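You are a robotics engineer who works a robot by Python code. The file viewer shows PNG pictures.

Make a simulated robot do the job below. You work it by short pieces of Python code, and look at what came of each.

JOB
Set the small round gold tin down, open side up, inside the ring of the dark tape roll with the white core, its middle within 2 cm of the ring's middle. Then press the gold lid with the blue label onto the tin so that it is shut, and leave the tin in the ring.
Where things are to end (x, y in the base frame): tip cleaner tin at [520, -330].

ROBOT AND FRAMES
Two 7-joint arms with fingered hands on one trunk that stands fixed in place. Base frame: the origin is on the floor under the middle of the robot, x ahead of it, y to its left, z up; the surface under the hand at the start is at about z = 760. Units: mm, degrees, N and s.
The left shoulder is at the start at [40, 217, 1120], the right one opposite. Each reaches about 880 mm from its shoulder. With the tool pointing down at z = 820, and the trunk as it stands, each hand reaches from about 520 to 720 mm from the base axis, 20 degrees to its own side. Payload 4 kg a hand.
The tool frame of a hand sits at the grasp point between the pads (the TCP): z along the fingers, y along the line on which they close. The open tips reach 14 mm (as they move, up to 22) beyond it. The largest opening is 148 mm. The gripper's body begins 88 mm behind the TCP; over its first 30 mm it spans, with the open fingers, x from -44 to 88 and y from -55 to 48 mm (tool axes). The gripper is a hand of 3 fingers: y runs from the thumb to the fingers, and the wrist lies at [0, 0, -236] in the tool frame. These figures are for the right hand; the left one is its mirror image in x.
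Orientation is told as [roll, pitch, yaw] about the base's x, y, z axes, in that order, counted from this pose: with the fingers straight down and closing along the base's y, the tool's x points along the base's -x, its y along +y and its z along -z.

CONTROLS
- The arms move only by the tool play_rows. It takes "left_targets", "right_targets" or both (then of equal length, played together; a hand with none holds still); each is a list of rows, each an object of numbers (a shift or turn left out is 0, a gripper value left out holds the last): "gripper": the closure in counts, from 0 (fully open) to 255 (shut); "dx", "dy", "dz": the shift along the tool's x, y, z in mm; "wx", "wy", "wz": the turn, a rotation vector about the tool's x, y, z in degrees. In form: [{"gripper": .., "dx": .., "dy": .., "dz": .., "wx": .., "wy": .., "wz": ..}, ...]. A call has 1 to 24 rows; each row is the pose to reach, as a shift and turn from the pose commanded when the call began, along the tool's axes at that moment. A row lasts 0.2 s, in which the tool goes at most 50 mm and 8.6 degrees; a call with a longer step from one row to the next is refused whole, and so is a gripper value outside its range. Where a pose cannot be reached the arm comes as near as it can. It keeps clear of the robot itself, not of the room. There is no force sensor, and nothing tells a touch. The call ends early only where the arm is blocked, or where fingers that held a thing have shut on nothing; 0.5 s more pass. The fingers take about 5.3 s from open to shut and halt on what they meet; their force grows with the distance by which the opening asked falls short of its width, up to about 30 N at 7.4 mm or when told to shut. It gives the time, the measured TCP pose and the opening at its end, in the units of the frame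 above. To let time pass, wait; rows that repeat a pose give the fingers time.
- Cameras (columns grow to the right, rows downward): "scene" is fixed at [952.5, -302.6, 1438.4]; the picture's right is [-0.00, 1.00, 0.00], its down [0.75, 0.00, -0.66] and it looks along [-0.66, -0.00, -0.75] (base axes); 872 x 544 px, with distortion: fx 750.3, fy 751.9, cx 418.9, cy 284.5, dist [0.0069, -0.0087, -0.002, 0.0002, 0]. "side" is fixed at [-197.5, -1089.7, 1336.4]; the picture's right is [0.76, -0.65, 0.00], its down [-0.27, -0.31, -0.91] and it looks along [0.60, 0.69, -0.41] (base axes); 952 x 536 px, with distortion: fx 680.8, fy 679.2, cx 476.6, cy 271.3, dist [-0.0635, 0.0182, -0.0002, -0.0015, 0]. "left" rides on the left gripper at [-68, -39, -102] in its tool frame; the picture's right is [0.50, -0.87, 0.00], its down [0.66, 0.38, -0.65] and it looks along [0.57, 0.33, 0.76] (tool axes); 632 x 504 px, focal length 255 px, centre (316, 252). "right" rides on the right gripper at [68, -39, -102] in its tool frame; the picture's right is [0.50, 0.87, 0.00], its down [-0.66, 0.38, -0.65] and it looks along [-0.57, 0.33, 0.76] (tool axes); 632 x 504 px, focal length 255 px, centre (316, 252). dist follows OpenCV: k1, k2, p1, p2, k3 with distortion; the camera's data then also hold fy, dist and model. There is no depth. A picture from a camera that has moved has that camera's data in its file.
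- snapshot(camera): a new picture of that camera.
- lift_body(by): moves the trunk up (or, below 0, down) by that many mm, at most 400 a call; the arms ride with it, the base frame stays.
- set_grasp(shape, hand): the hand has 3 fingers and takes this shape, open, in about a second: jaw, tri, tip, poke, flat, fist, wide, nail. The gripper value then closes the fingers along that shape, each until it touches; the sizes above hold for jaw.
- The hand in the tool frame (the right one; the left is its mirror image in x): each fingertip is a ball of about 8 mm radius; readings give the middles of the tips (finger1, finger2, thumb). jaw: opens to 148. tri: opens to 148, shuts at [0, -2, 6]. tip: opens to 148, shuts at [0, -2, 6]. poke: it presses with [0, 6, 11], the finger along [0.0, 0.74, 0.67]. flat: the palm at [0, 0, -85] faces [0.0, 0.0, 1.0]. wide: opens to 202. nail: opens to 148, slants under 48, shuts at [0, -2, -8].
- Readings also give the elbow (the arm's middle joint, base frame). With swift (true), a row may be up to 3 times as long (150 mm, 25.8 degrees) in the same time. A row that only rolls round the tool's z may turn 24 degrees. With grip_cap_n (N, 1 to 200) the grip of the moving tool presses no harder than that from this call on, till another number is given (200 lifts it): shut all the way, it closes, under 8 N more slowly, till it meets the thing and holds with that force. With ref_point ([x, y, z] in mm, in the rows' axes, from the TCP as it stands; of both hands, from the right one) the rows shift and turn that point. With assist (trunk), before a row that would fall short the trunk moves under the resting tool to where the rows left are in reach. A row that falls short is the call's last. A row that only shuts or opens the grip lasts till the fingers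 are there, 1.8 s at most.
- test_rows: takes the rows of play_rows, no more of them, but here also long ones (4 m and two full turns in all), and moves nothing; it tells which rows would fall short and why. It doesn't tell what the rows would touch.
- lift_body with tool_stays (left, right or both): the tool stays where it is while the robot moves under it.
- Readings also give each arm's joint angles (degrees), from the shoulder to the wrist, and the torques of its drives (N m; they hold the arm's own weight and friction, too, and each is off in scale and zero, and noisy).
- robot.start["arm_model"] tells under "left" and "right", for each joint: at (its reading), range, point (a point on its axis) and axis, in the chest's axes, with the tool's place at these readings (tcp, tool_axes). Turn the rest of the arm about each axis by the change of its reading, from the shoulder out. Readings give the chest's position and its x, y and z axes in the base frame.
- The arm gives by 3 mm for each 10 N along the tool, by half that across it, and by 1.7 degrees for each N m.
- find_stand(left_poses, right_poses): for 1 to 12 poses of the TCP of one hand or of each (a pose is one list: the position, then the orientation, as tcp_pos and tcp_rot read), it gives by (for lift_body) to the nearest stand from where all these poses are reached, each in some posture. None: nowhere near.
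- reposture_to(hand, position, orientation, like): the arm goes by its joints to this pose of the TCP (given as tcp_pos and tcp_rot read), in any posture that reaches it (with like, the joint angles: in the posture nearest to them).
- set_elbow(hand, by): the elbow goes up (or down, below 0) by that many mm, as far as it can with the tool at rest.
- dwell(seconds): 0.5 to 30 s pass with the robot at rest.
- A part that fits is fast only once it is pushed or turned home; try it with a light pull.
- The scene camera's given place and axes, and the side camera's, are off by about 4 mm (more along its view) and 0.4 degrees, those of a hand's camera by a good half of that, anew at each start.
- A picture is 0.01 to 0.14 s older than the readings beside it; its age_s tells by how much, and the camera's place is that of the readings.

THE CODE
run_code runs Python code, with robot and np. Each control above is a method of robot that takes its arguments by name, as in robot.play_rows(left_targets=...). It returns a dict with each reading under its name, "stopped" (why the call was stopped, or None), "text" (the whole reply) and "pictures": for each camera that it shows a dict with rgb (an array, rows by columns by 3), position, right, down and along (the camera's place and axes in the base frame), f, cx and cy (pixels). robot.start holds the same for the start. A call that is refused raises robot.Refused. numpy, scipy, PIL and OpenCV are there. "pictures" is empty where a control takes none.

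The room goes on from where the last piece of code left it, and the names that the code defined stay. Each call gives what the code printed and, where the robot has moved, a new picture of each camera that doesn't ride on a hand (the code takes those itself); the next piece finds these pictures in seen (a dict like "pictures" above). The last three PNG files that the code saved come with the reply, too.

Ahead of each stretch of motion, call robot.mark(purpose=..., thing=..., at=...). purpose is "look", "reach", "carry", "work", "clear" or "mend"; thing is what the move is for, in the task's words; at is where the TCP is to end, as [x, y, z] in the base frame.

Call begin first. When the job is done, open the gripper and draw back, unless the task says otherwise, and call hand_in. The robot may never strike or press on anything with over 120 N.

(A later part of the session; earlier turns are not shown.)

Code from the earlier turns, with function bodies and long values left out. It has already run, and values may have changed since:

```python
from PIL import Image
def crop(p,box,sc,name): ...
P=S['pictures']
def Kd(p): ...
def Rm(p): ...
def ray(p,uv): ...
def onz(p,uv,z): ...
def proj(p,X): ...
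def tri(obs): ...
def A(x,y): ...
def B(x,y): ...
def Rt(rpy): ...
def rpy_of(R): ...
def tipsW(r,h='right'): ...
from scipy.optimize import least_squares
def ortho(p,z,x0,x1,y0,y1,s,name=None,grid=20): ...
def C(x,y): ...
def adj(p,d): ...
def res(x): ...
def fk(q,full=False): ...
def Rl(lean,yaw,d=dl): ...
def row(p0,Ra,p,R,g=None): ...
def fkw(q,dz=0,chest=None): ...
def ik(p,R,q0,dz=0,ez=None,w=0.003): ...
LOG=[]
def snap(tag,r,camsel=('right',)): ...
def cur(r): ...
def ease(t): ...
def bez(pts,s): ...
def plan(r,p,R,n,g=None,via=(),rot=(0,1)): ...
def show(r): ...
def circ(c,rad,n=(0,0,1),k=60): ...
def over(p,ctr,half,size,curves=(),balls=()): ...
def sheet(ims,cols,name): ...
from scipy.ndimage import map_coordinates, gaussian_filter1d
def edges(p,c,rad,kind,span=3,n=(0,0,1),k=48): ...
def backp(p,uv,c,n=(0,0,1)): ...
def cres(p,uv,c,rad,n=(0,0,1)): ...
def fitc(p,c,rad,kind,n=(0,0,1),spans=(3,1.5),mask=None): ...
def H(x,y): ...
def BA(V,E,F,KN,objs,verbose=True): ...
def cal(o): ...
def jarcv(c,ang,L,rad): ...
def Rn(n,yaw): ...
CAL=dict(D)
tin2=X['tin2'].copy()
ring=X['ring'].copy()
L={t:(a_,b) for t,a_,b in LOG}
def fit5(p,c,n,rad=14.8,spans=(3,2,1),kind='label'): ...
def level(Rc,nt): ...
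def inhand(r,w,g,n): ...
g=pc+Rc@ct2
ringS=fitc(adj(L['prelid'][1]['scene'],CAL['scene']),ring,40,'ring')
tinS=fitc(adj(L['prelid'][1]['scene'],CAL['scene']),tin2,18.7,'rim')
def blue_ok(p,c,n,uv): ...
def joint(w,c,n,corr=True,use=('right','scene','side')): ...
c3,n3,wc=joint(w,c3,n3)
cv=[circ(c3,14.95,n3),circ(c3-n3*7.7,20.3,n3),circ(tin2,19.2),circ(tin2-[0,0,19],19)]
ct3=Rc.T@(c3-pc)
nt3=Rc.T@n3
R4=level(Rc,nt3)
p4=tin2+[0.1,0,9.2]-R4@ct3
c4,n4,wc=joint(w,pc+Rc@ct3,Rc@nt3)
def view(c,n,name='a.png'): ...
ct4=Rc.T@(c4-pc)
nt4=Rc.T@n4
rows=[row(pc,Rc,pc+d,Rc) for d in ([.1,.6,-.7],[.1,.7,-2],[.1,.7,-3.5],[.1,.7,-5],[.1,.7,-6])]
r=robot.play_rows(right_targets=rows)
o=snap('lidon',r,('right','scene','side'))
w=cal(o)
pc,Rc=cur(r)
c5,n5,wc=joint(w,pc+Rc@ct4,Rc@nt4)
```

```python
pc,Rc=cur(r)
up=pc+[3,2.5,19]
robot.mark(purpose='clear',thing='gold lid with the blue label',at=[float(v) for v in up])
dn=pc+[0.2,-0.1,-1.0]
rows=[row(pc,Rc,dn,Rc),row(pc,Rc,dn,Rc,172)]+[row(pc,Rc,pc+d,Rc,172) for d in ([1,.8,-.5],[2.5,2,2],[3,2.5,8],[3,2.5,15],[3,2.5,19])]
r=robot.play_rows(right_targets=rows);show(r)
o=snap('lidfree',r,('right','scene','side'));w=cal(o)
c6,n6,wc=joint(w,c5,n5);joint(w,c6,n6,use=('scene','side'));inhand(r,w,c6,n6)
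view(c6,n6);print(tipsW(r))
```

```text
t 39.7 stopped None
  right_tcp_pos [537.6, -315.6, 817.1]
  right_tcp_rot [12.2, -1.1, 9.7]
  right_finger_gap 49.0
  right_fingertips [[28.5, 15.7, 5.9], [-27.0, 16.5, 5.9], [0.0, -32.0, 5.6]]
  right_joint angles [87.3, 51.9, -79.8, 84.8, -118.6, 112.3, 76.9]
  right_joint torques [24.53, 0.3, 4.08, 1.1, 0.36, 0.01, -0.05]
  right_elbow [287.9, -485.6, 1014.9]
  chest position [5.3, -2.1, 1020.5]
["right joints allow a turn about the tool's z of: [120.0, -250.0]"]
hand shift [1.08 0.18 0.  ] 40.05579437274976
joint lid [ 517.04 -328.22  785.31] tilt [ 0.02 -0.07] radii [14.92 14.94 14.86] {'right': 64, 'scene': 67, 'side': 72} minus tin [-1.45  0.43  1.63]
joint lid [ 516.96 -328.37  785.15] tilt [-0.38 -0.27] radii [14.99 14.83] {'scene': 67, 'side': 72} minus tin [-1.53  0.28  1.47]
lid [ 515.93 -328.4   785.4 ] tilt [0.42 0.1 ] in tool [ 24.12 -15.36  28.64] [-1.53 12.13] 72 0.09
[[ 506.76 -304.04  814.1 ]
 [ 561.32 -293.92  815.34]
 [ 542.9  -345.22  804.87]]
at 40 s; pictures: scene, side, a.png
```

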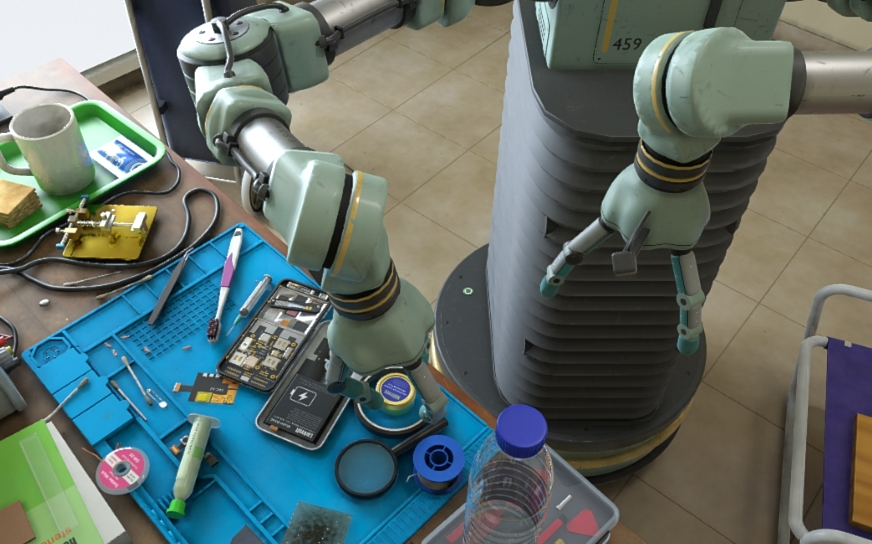

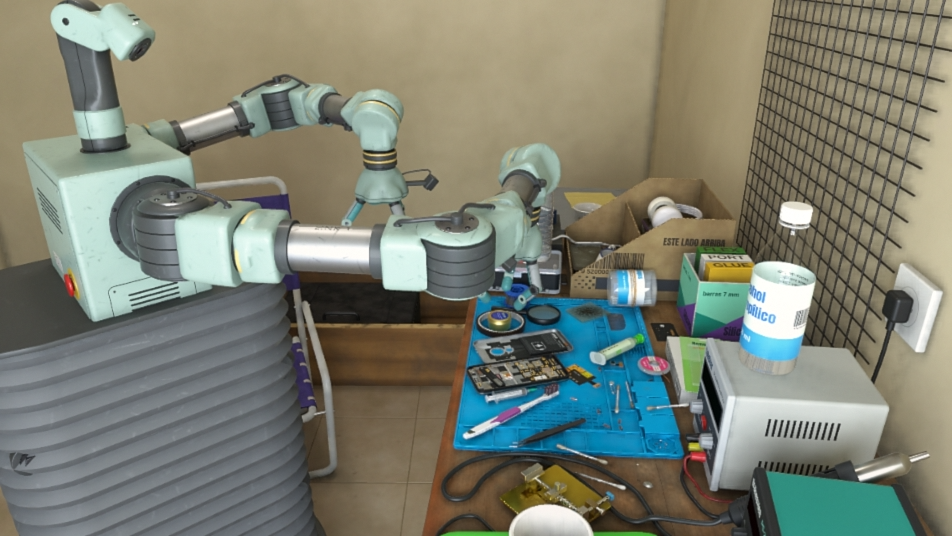

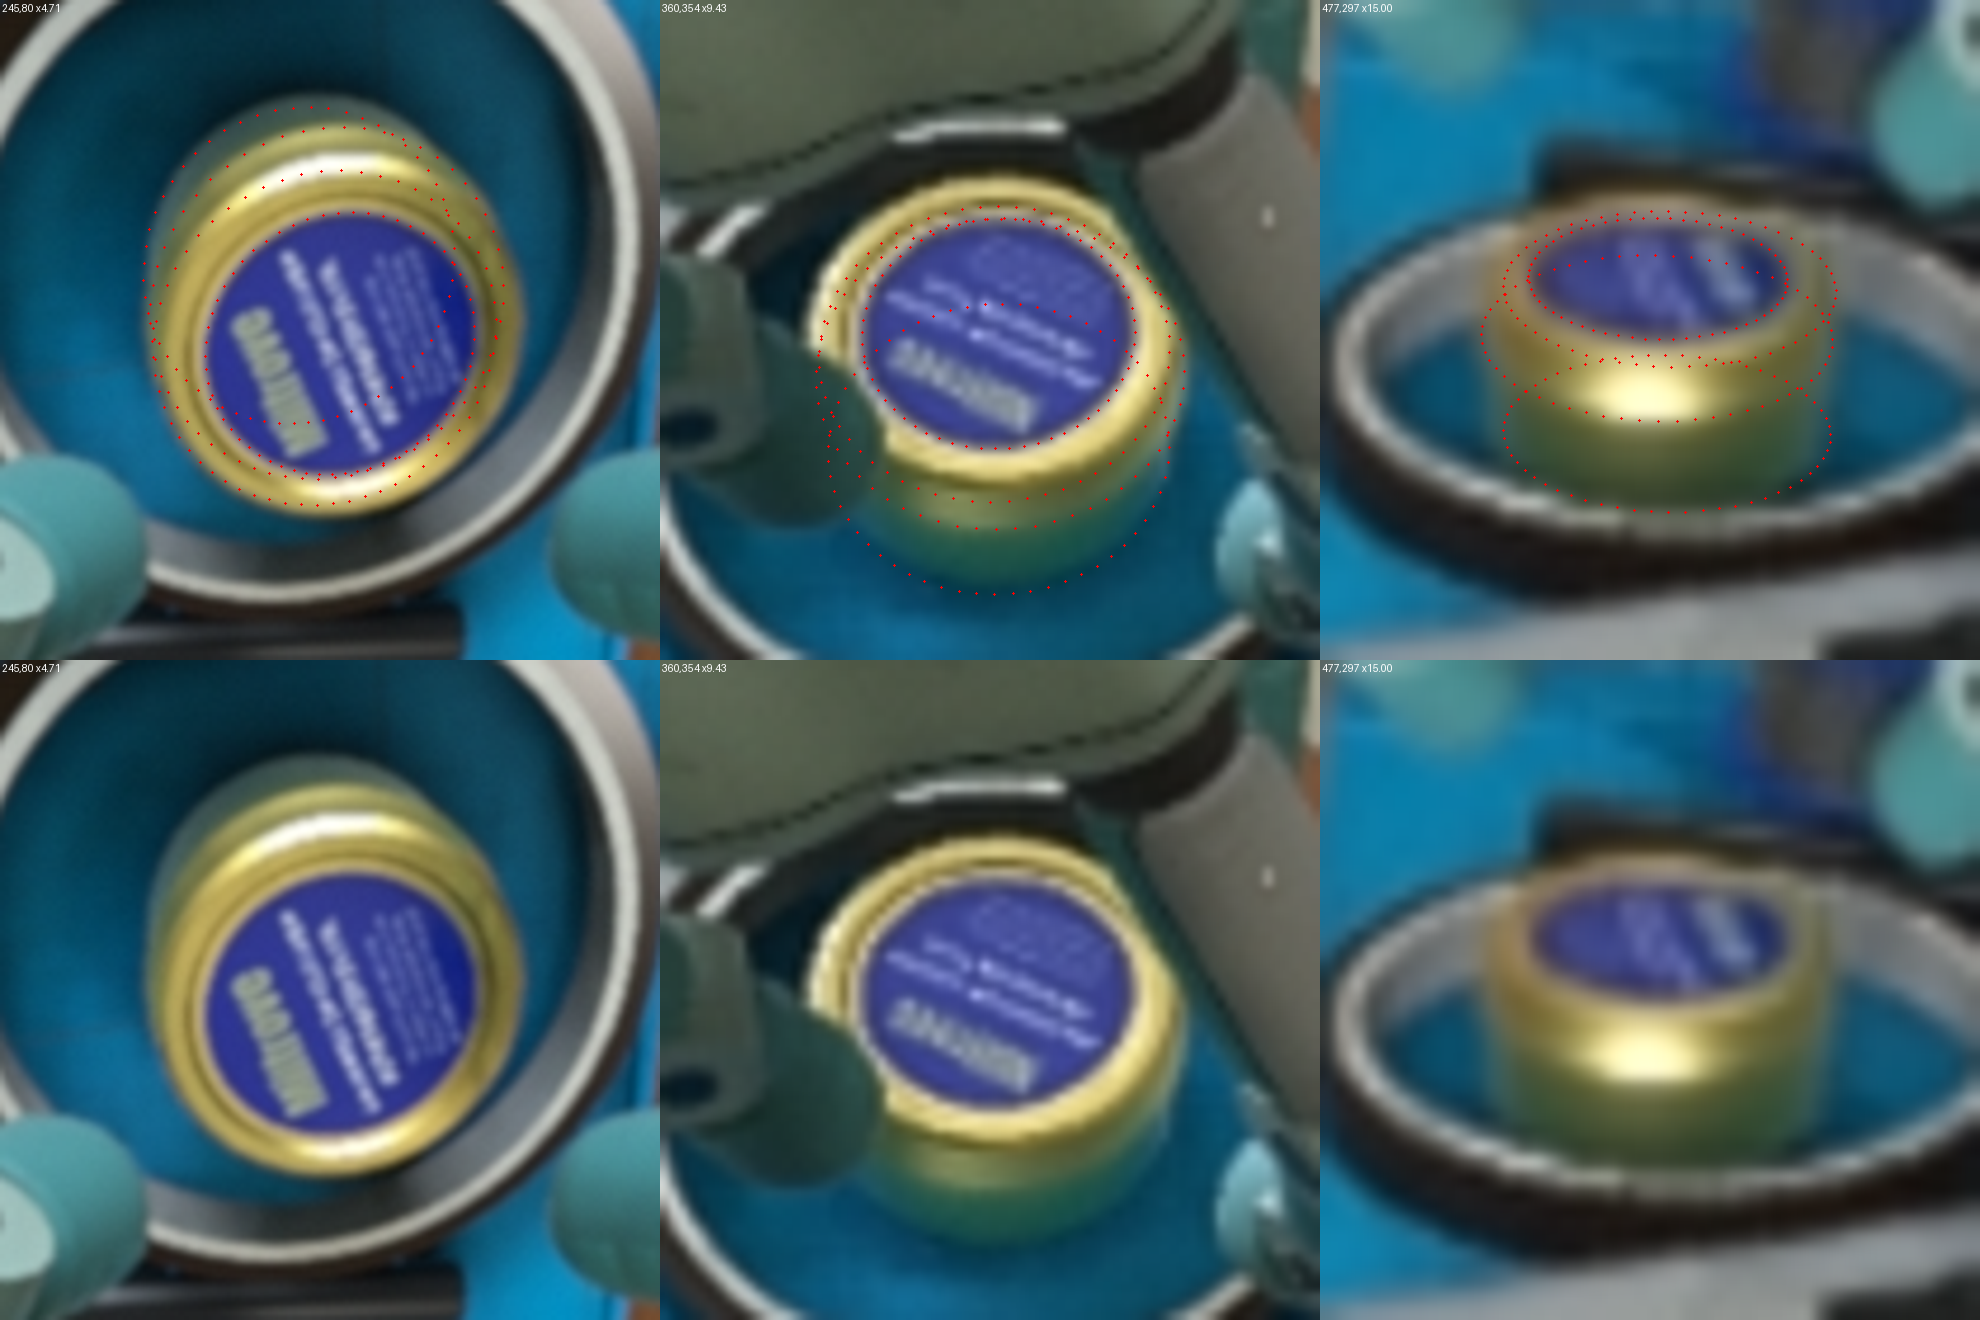

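```python
pp=np.array([517.8,-327.6,803.])
robot.mark(purpose='reach',thing='gold lid with the blue label',at=[float(v) for v in pp])
r=robot.play_rows(right_targets=plan(r,pp,Rt([0,0,10]),10,g=255,via=[pp+[0,0,12]]),grip_cap_n=12);show(r)
o=snap('prepress',r,('right','scene','side'));r_pre=r
pc,Rc=cur(r);print(tipsW(r))
if np.linalg.norm(pc-pp)<3:
    tg=np.r_[pp[:2],788.]
    robot.mark(purpose='work',thing='gold lid with the blue label',at=[float(v) for v in tg])
    rows=[row(pc,Rc,np.r_[pp[:2],z],Rc) for z in (801,798.5,796,793.5,791,789,788)]
    r=robot.play_rows(right_targets=rows);show(r)
    o=snap('press',r,('right','scene','side'))
w=cal(o);wc=w;view(c6,n6);print(tipsW(r))
def force(r,r0):
    q=np.array(r['right_joint angles']);J=np.array([(fkw(q+np.eye(7)[i]*.01)[0]-fkw(q)[0])/np.radians(.01)/1000 for i in range(7)])
    dt=np.array(r['right_joint torques'])-r0['right_joint torques']
    return -np.linalg.lstsq(J,dt,rcond=None)[0]
print('force on the hand',force(r,r_pre))
```

```text
t 42.2 stopped None
  right_tcp_pos [517.7, -327.4, 802.1]
  right_tcp_rot [0.0, 0.2, 9.9]
  right_finger_gap 0.0
  right_fingertips [[7.0, 2.6, 6.8], [-5.5, 4.1, 7.7], [-0.8, -7.9, 7.4]]
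  right_joint angles [89.9, 52.2, -85.8, 93.8, -128.3, 115.6, 83.2]
  right_joint torques [22.91, 0.0, 4.48, 1.17, 0.18, -0.19, -0.02]
  right_elbow [288.9, -486.7, 1022.2]
  chest position [5.1, -2.3, 1020.0]
["right joints allow a turn about the tool's z of: [110.0, -260.0]"]
[[ 510.33 -326.05  795.32]
 [ 522.39 -322.42  794.38]
 [ 519.82 -335.05  794.7 ]]
t 44.3 stopped None
  right_tcp_pos [519.5, -326.1, 799.0]
  right_tcp_rot [0.2, -0.2, 10.0]
  right_finger_gap 0.0
  right_fingertips [[6.2, 2.1, 5.8], [-5.7, 2.4, 6.2], [0.0, -8.6, 5.6]]
  right_joint angles [89.0, 52.2, -85.4, 93.6, -128.5, 114.5, 83.5]
  right_joint torques [11.42, 0.28, 0.56, 1.2, 0.24, -0.21, 0.0]
  right_elbow [287.2, -487.3, 1019.0]
  chest position [1.8, -0.7, 1021.0]
["right joints allow a turn about the tool's z of: [110.0, -260.0]"]
[[ 513.05 -325.09  793.19]
 [ 524.71 -322.72  792.83]
 [ 521.01 -334.55  793.37]]
force on the hand [-0.27 -0.62 20.89]
at 44 s; pictures: scene, side, a.png
```

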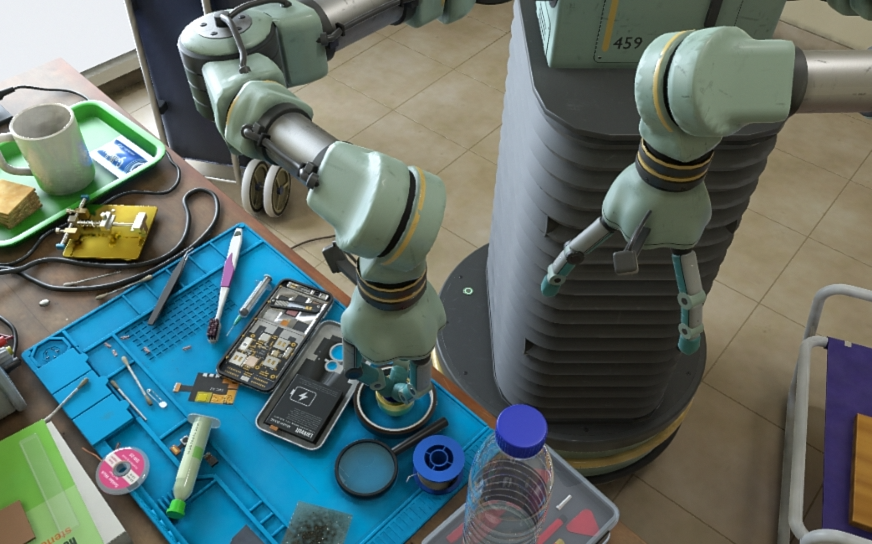

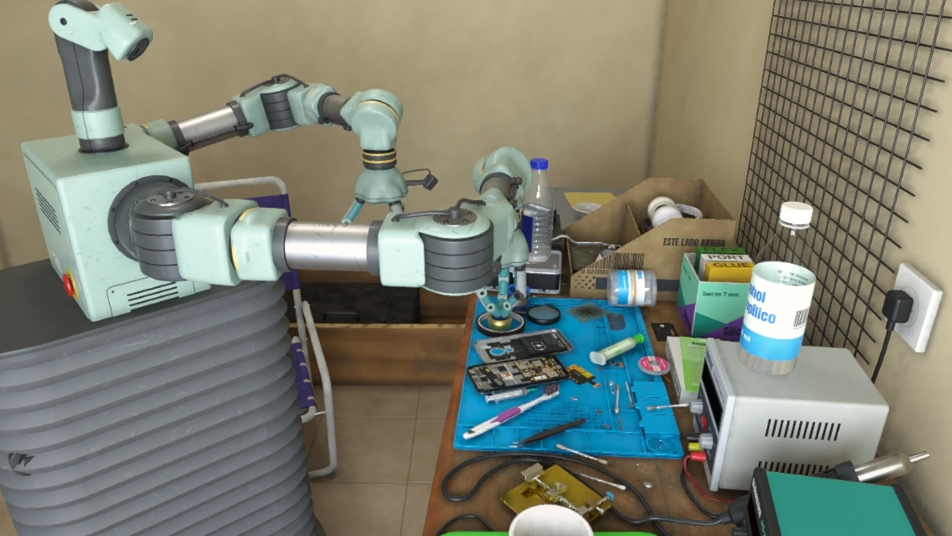

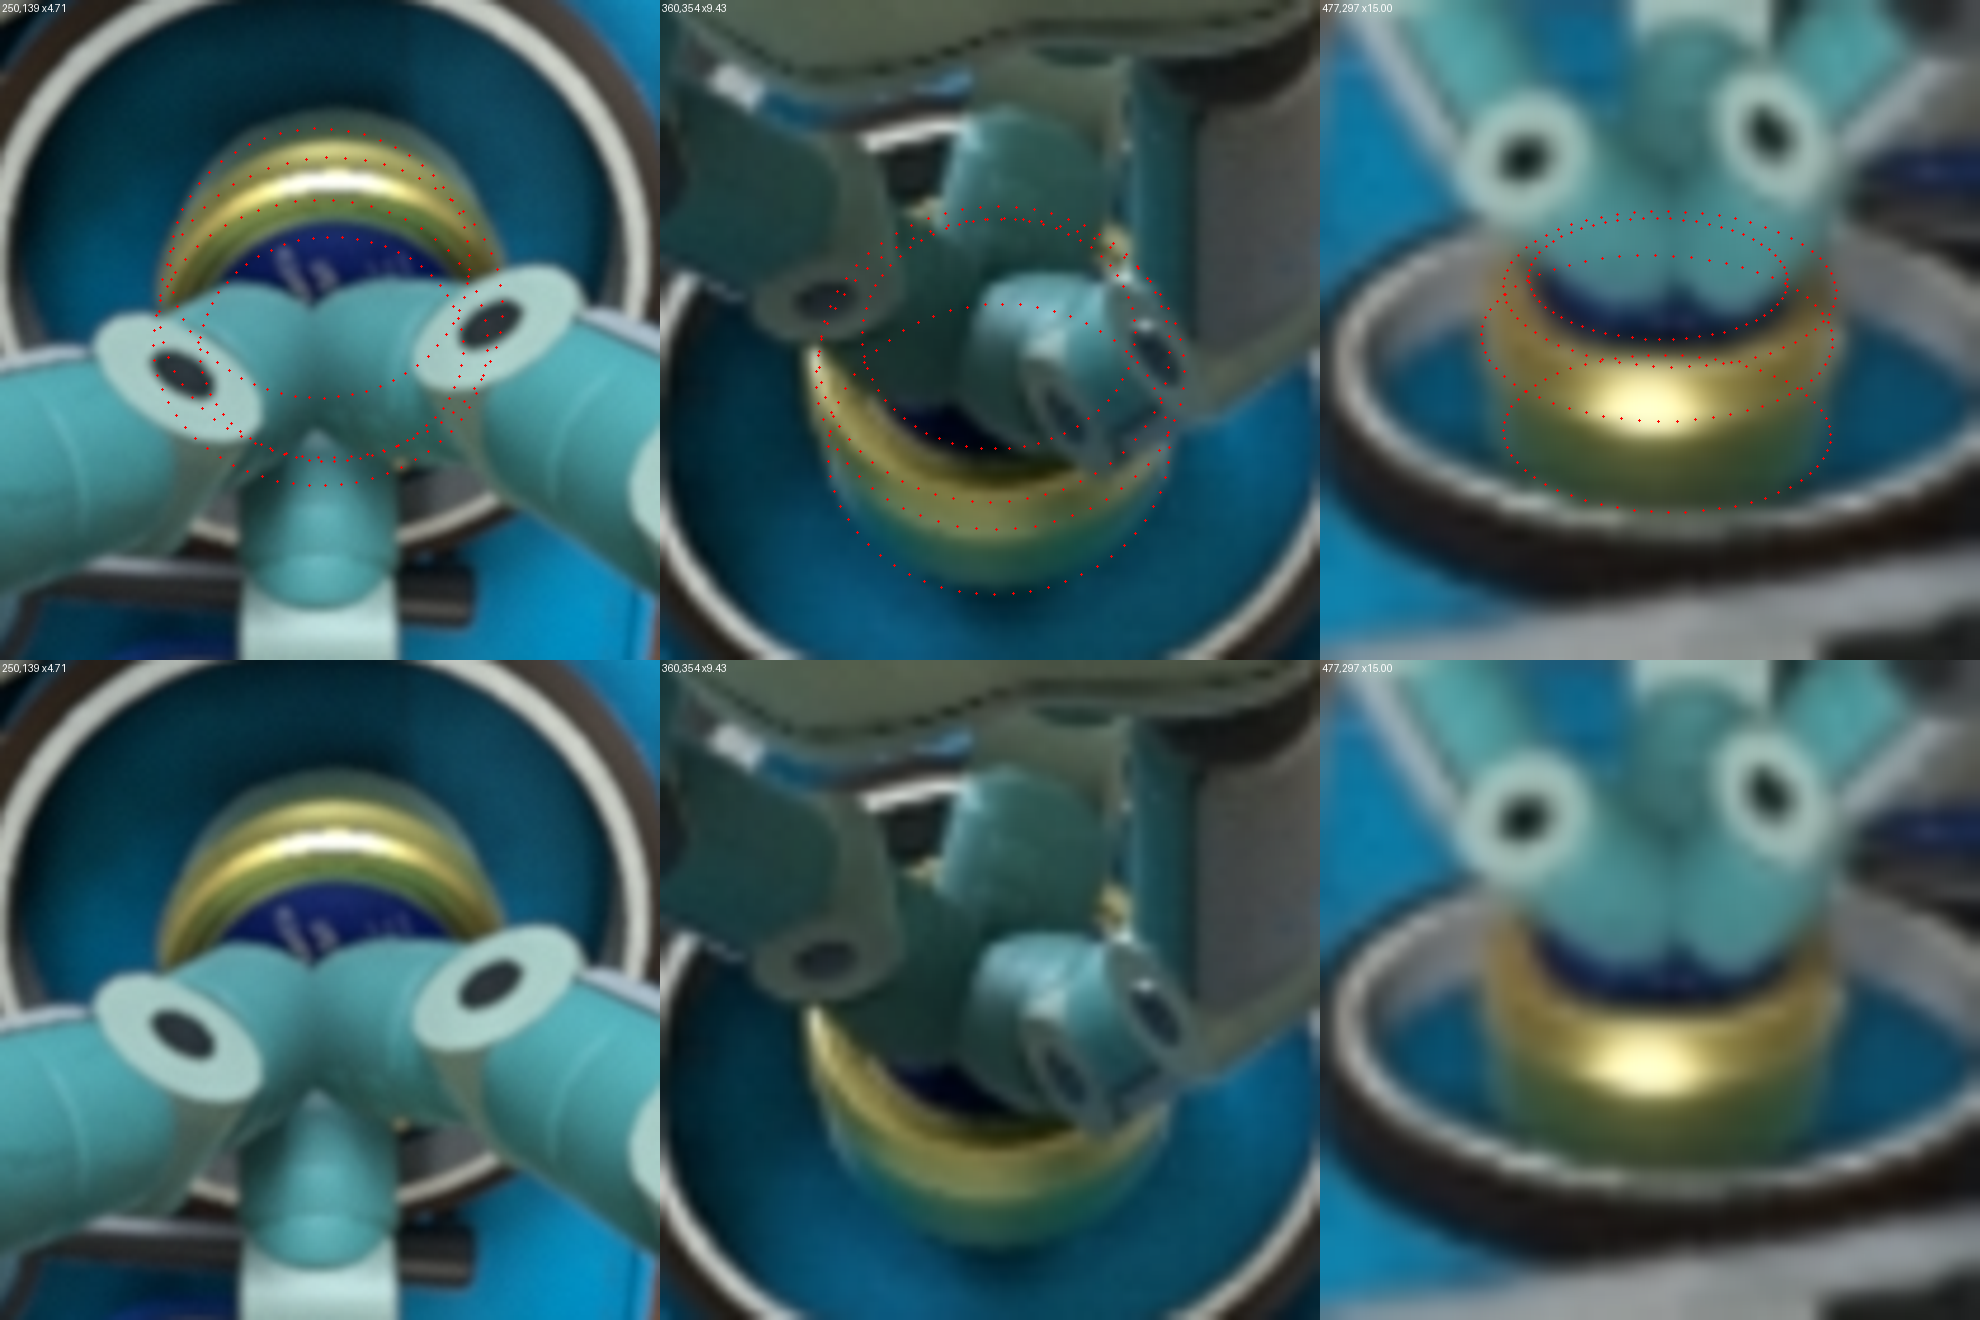

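```python
r=robot.play_rows(right_targets=[dict(dz=2.5),dict(dz=5),dict(dz=7)]);show(r);print('force',force(r,r_pre))
o=snap('press2',r,('right','scene','side'))
robot.mark(purpose='reach',thing='gold lid with the blue label',at=[517.0,-328.3,788.5])
rows=[dict(dz=-z) for z in (4,12,20,25)]+[dict(dz=-z,gripper=170) for z in (27,28.5,29.5,30,30,29.5,28.5,27.5,27)]
r=robot.play_rows(right_targets=rows);show(r)
o=snap('postpress',r,('right','scene','side'));w=cal(o)
c7,n7,wc=joint(w,c6,n6);joint(w,c7,n7,use=('scene','side'));inhand(r,w,c7,n7)
view(c7,n7)
```

```text
t 45.3 stopped None
  right_tcp_pos [519.6, -325.9, 798.9]
  right_tcp_rot [-0.1, -0.5, 9.9]
  right_finger_gap 0.0
  right_fingertips [[6.2, 2.1, 5.8], [-5.2, 1.2, 6.5], [0.0, -8.6, 5.6]]
  right_joint angles [88.7, 52.1, -85.3, 93.5, -128.5, 114.2, 83.6]
  right_joint torques [2.53, -1.05, -1.79, 1.01, 0.29, -0.75, 0.01]
  right_elbow [289.9, -487.9, 1018.2]
  chest position [0.2, 1.1, 1020.1]
["right joints allow a turn about the tool's z of: [110.0, -260.0]"]
force [-3.65 -3.48 38.22]
t 47.9 stopped None
  right_tcp_pos [516.3, -328.4, 809.1]
  right_tcp_rot [0.0, 0.3, 9.9]
  right_finger_gap 48.3
  right_fingertips [[28.6, 17.6, 6.6], [-27.7, 16.6, 6.3], [0.2, -32.2, 5.6]]
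  right_joint angles [90.7, 52.3, -85.9, 93.9, -128.2, 116.5, 82.8]
  right_joint torques [22.65, -0.01, 4.53, 1.12, 0.14, -0.27, 0.04]
  right_elbow [286.4, -487.0, 1025.8]
  chest position [5.3, -2.4, 1019.1]
["right joints allow a turn about the tool's z of: [110.0, -260.0]"]
hand shift [0.97 0.18 0.  ] 40.106837970265104
joint lid [ 517.56 -328.12  784.17] tilt [-0.42 -0.16] radii [14.82 15.03 14.91] {'right': 64, 'scene': 64, 'side': 72} minus tin [-0.93  0.54  0.5 ]
joint lid [ 517.47 -328.2   784.06] tilt [-0.84 -0.15] radii [15.06 14.86] {'scene': 64, 'side': 72} minus tin [-1.02  0.45  0.38]
lid [ 517.11 -327.84  783.12] tilt [-0.48 -0.58] in tool [-1.03  0.42 25.98] [ 0.87 -0.49] 72 0.16
at 48 s; pictures: scene, side, a.png
```

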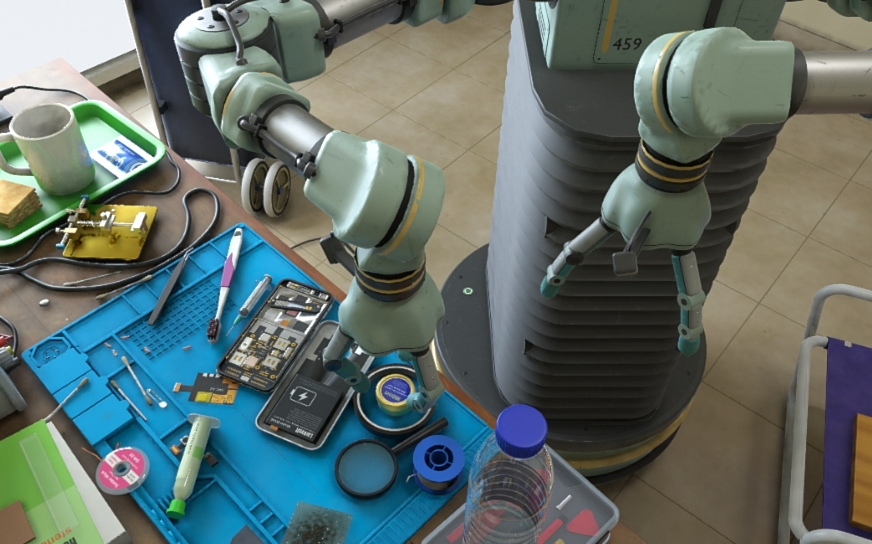

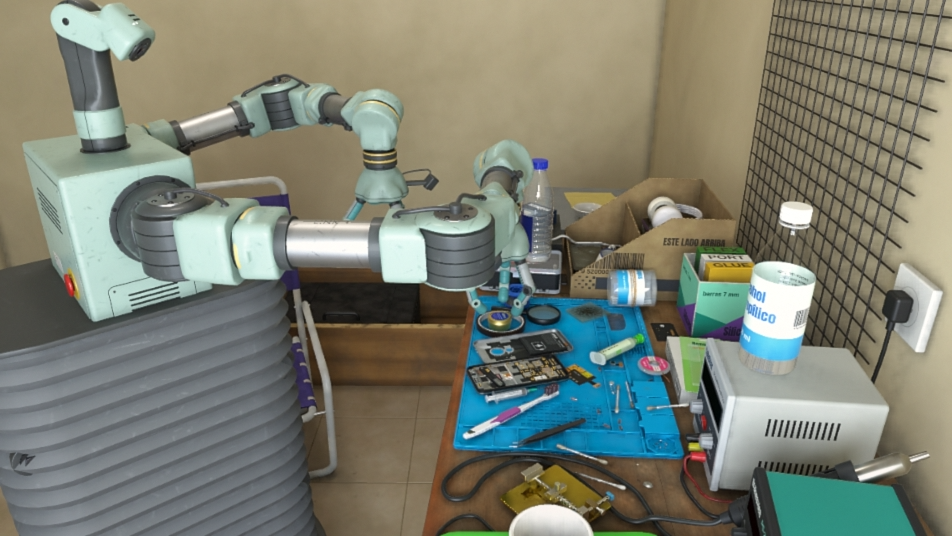

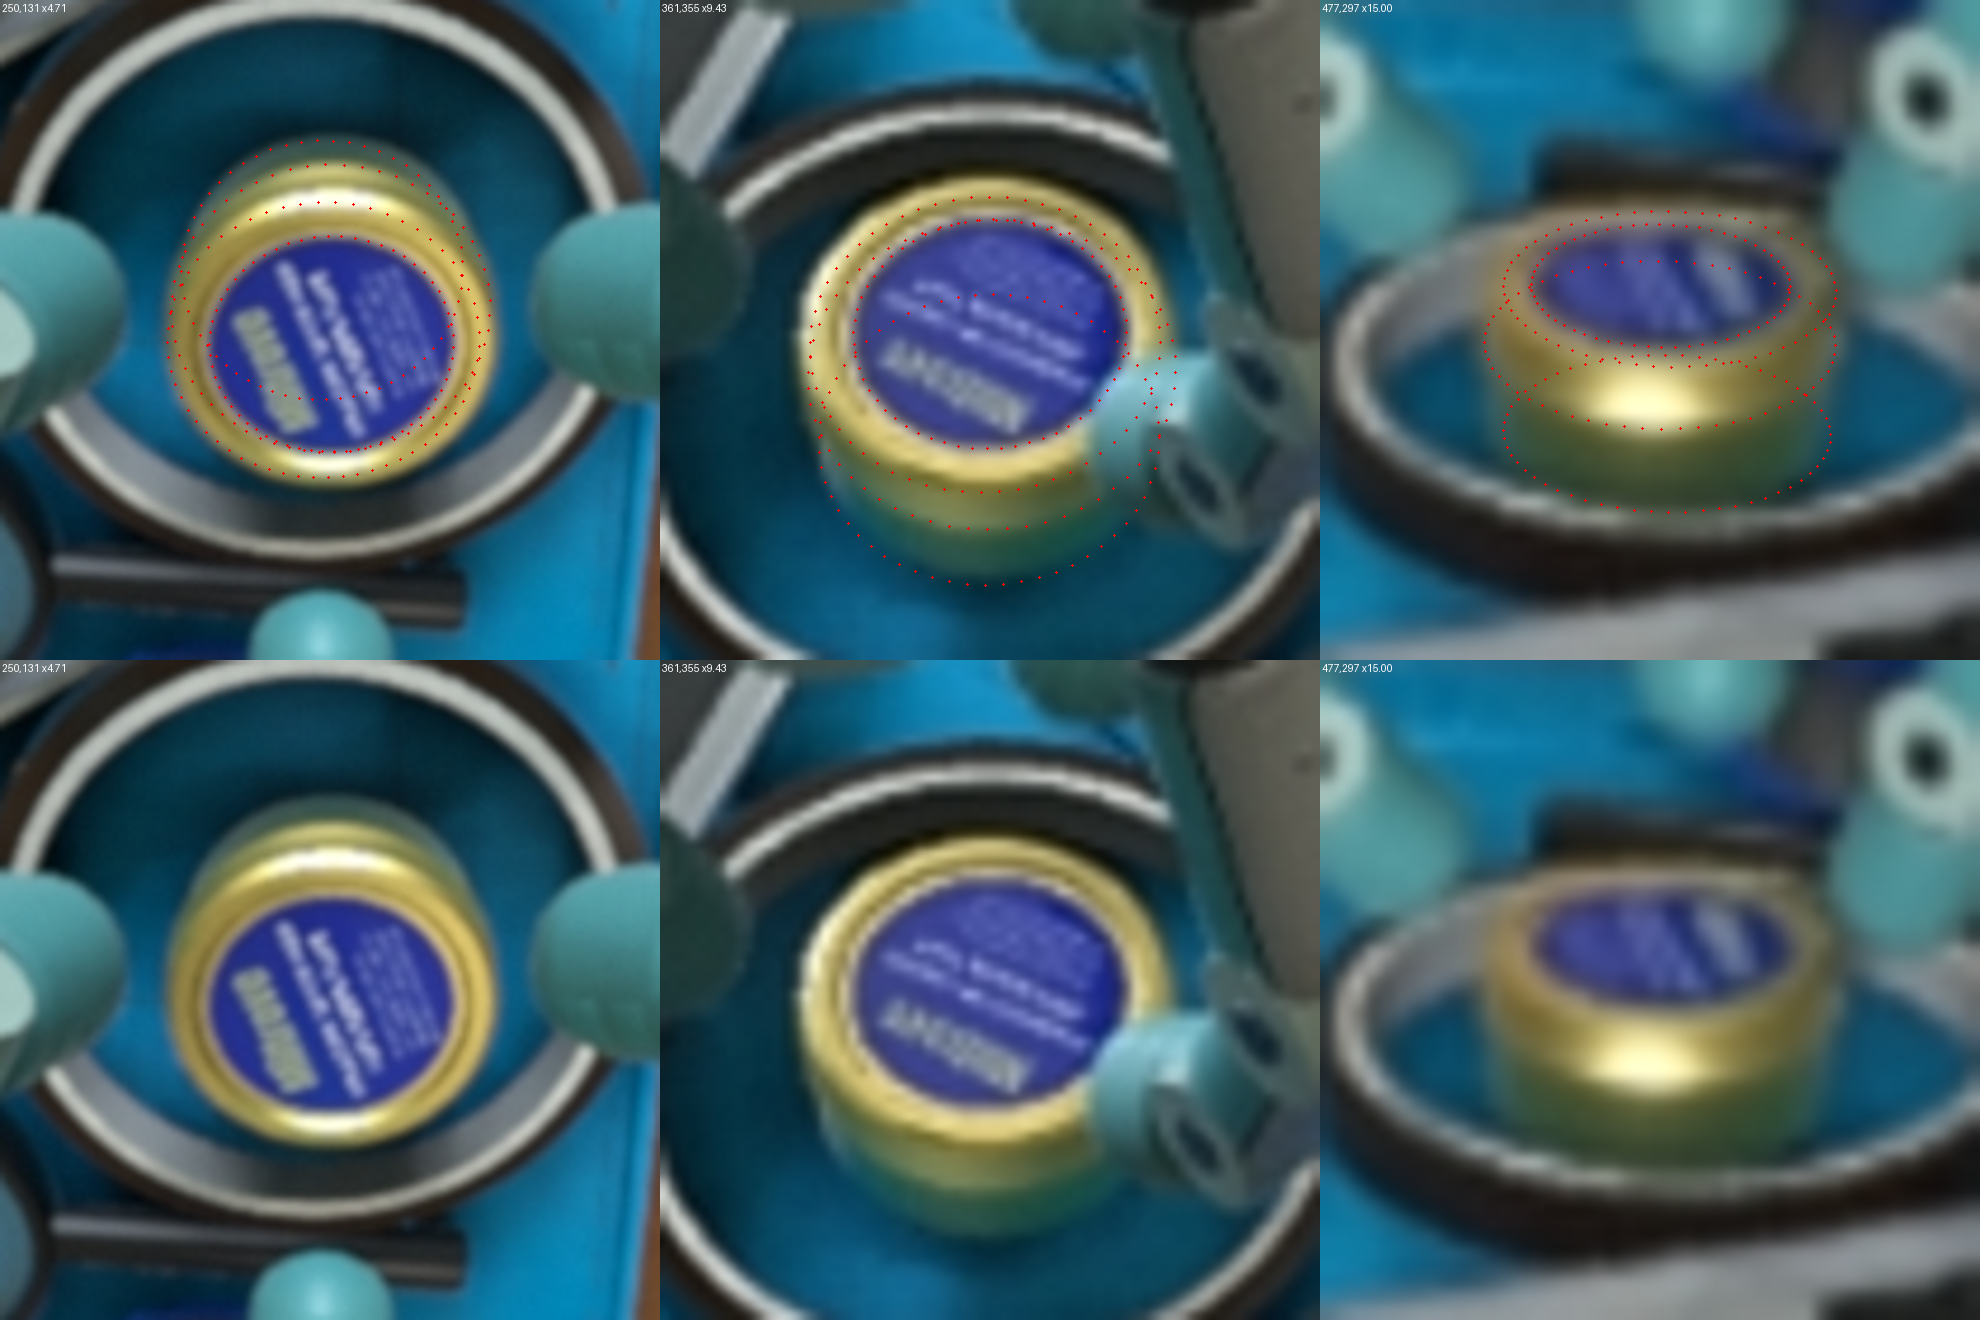

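```python
rows=plan(r,[517.0,-328.3,788.0],None,4);last=dict(rows[-1]);last['gripper']=255;rows.append(last)
r=robot.play_rows(right_targets=rows,grip_cap_n=4);show(r);r_grip=r
o=snap('pullgrip',r,('right','scene','side'))
rad=np.linalg.norm(np.array(r['right_fingertips'])[:,:2],axis=1);print(rad)
if rad.min()>21:
    robot.mark(purpose='work',thing='gold lid with the blue label',at=[517.0,-328.3,794.])
    r=robot.play_rows(right_targets=[dict(dz=-z) for z in (1.5,4,6)]);show(r)
    o=snap('pull',r,('right','scene','side'))
w=cal(o)
c8,n8,wc=joint(w,c7+cur(r)[0]-cur(r_grip)[0],n7)
L={t:(a_,b) for t,a_,b in LOG}
cv=[circ(np.r_[c7[:2],764.6],19)]
ims=[]
for t in ('postpress',LOG[-1][0]):
    ww=cal(L[t][1]);ims+=[over(ww['right'],c7-[0,0,5],70,660,cv),over(ww['scene'],c7,35,660,cv),over(ww['side'],c7-[0,0,5],22,660,cv)]
sheet(ims,3,'a.png')
```

```text
t 50.2 stopped None
  right_tcp_pos [519.0, -326.5, 786.2]
  right_tcp_rot [0.0, 0.3, 10.0]
  right_finger_gap 36.5
  right_fingertips [[24.4, 13.8, 6.1], [-22.5, 13.1, 5.9], [0.7, -25.8, 5.2]]
  right_joint angles [87.9, 52.2, -85.5, 93.9, -128.7, 113.9, 84.1]
  right_joint torques [23.27, 0.42, 4.74, 1.18, 0.17, -0.14, -0.01]
  right_elbow [288.2, -489.1, 1016.9]
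  chest position [5.4, -2.3, 1019.1]
["right joints allow a turn about the tool's z of: [110.0, -260.0]"]
[28.03 26.04 25.81]
t 51.3 stopped None
  right_tcp_pos [519.0, -327.5, 794.0]
  right_tcp_rot [0.0, 0.3, 10.0]
  right_finger_gap 36.5
  right_fingertips [[24.4, 13.8, 6.1], [-22.5, 13.1, 5.9], [0.7, -25.8, 5.2]]
  right_joint angles [88.7, 52.2, -85.6, 93.8, -128.6, 114.6, 83.7]
  right_joint torques [24.15, -0.04, 4.41, 0.89, 0.21, -0.06, -0.03]
  right_elbow [289.4, -487.0, 1018.2]
  chest position [5.4, -2.3, 1019.1]
["right joints allow a turn about the tool's z of: [110.0, -260.0]"]
hand shift [1.7  0.44 0.  ] 39.80205076929265
joint lid [ 518.4  -328.28  790.69] tilt [-0.17 -0.02] radii [14.77 14.98 14.42] {'right': 63, 'scene': 72, 'side': 72} minus tin [-0.09  0.37  7.01]
at 51 s; pictures: scene, side, a.png
```

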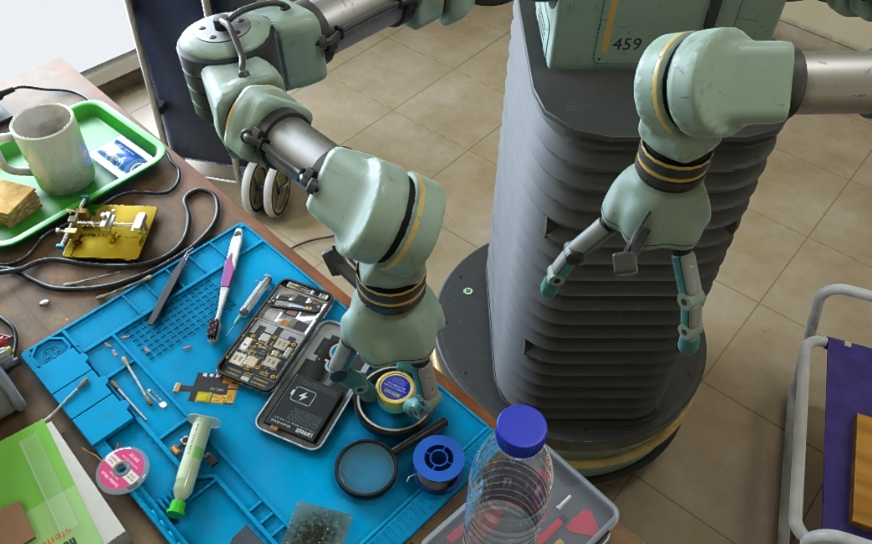

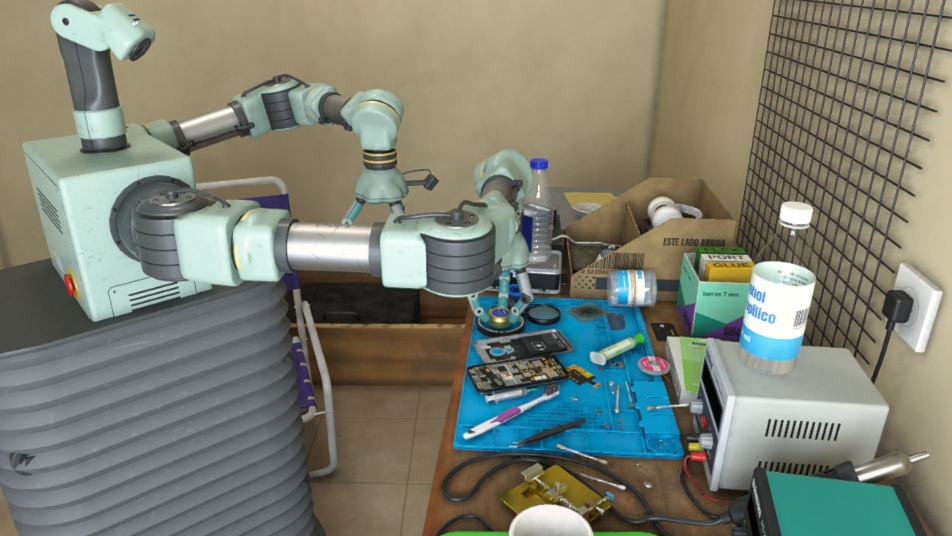

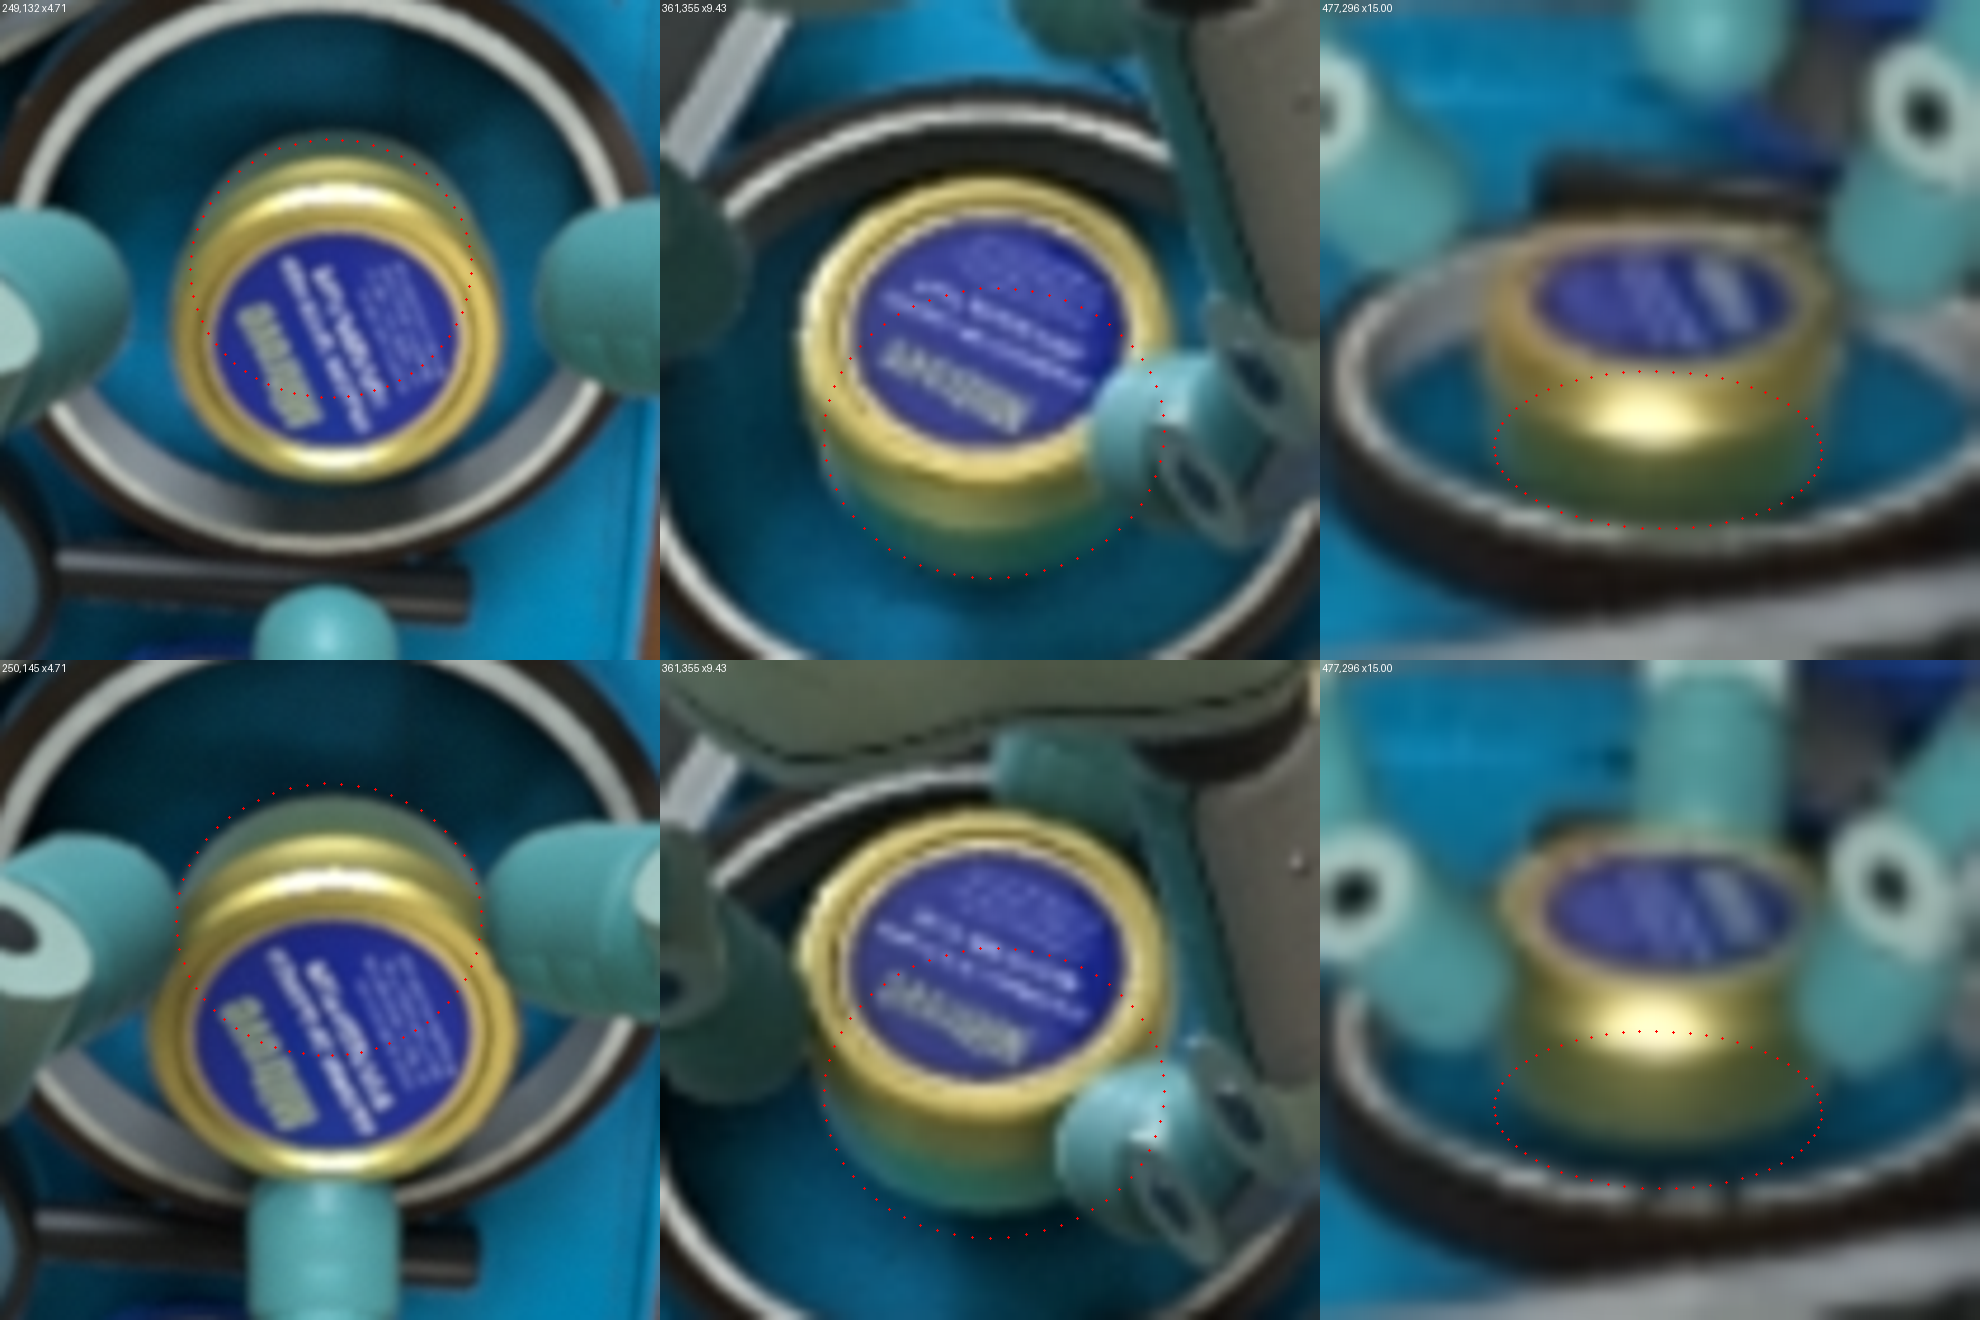

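```python
pc,Rc=cur(r);dn=pc+[1.2,-.8,-6.6]
robot.mark(purpose='carry',thing='small round gold tin',at=[float(v) for v in dn])
r=robot.play_rows(right_targets=plan(r,dn,None,3));show(r)
pc,Rc=cur(r);end=np.array([465,-385,905.])
robot.mark(purpose='clear',thing='small round gold tin',at=[float(v) for v in end])
rows=[dict(gripper=174)]+plan(r,end,None,14,g=lambda i:174 if i<5 else 40,via=[pc+[0,0,50],pc+[0,0,95]])
r=robot.play_rows(right_targets=rows);show(r)
o=snap('end',r,('right','scene','side'));w=cal(o)
c9,n9,wc=joint(w,np.r_[c8[:2]+[1.2,-.8],784.2],n7,use=('scene','side'))
rg=fitc(w['scene'],ring,40,'ring')[0];print('ring',rg,'offset',np.linalg.norm((c9-rg)[:2]))
M=Image.new('RGB',(1800,1000))
for j,(a,b) in enumerate([(P['scene'],P['side']),(o['scene'],o['side'])]):
    M.paste(Image.fromarray(a['rgb']).crop((130,294,580,544)).resize((900,500),Image.BICUBIC),(900*j,0))
    M.paste(Image.fromarray(b['rgb']).crop((460,260,685,385)).resize((900,500),Image.BICUBIC),(900*j,500))
M.save('a.png')
```

```text
t 52.2 stopped None
  right_tcp_pos [520.5, -326.9, 786.9]
  right_tcp_rot [0.0, 0.3, 10.0]
  right_finger_gap 36.8
  right_fingertips [[24.4, 13.8, 6.1], [-22.5, 13.1, 5.9], [0.7, -25.8, 5.2]]
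  right_joint angles [87.9, 52.1, -85.5, 93.5, -128.7, 113.8, 83.8]
  right_joint torques [22.61, 0.94, 4.45, 1.31, 0.16, -0.22, 0.06]
  right_elbow [289.2, -484.4, 1013.5]
  chest position [5.3, -2.3, 1019.1]
["right joints allow a turn about the tool's z of: [110.0, -260.0]"]
t 56.4 stopped None
  right_tcp_pos [465.1, -385.7, 906.1]
  right_tcp_rot [0.0, 0.3, 10.0]
  right_finger_gap 123.7
  right_fingertips [[61.4, 35.5, 5.5], [-61.9, 34.8, 6.3], [0.7, -70.0, 6.0]]
  right_joint angles [106.2, 62.0, -89.6, 98.8, -127.2, 130.0, 70.9]
  right_joint torques [20.33, -2.52, 4.11, 0.03, 0.17, -0.05, -0.03]
  right_elbow [231.9, -524.1, 1075.0]
  chest position [5.1, -2.5, 1019.1]
["right joints allow a turn about the tool's z of: [120.0, -250.0]"]
joint lid [ 519.35 -329.16  784.04] tilt [-1.05 -0.34] radii [14.97 14.51] {'scene': 72, 'side': 72} minus tin [ 0.86 -0.51  0.36]
ring [ 519.69 -329.19  774.02] offset 0.3387858598086051
at 56 s; pictures: scene, side, a.png
```

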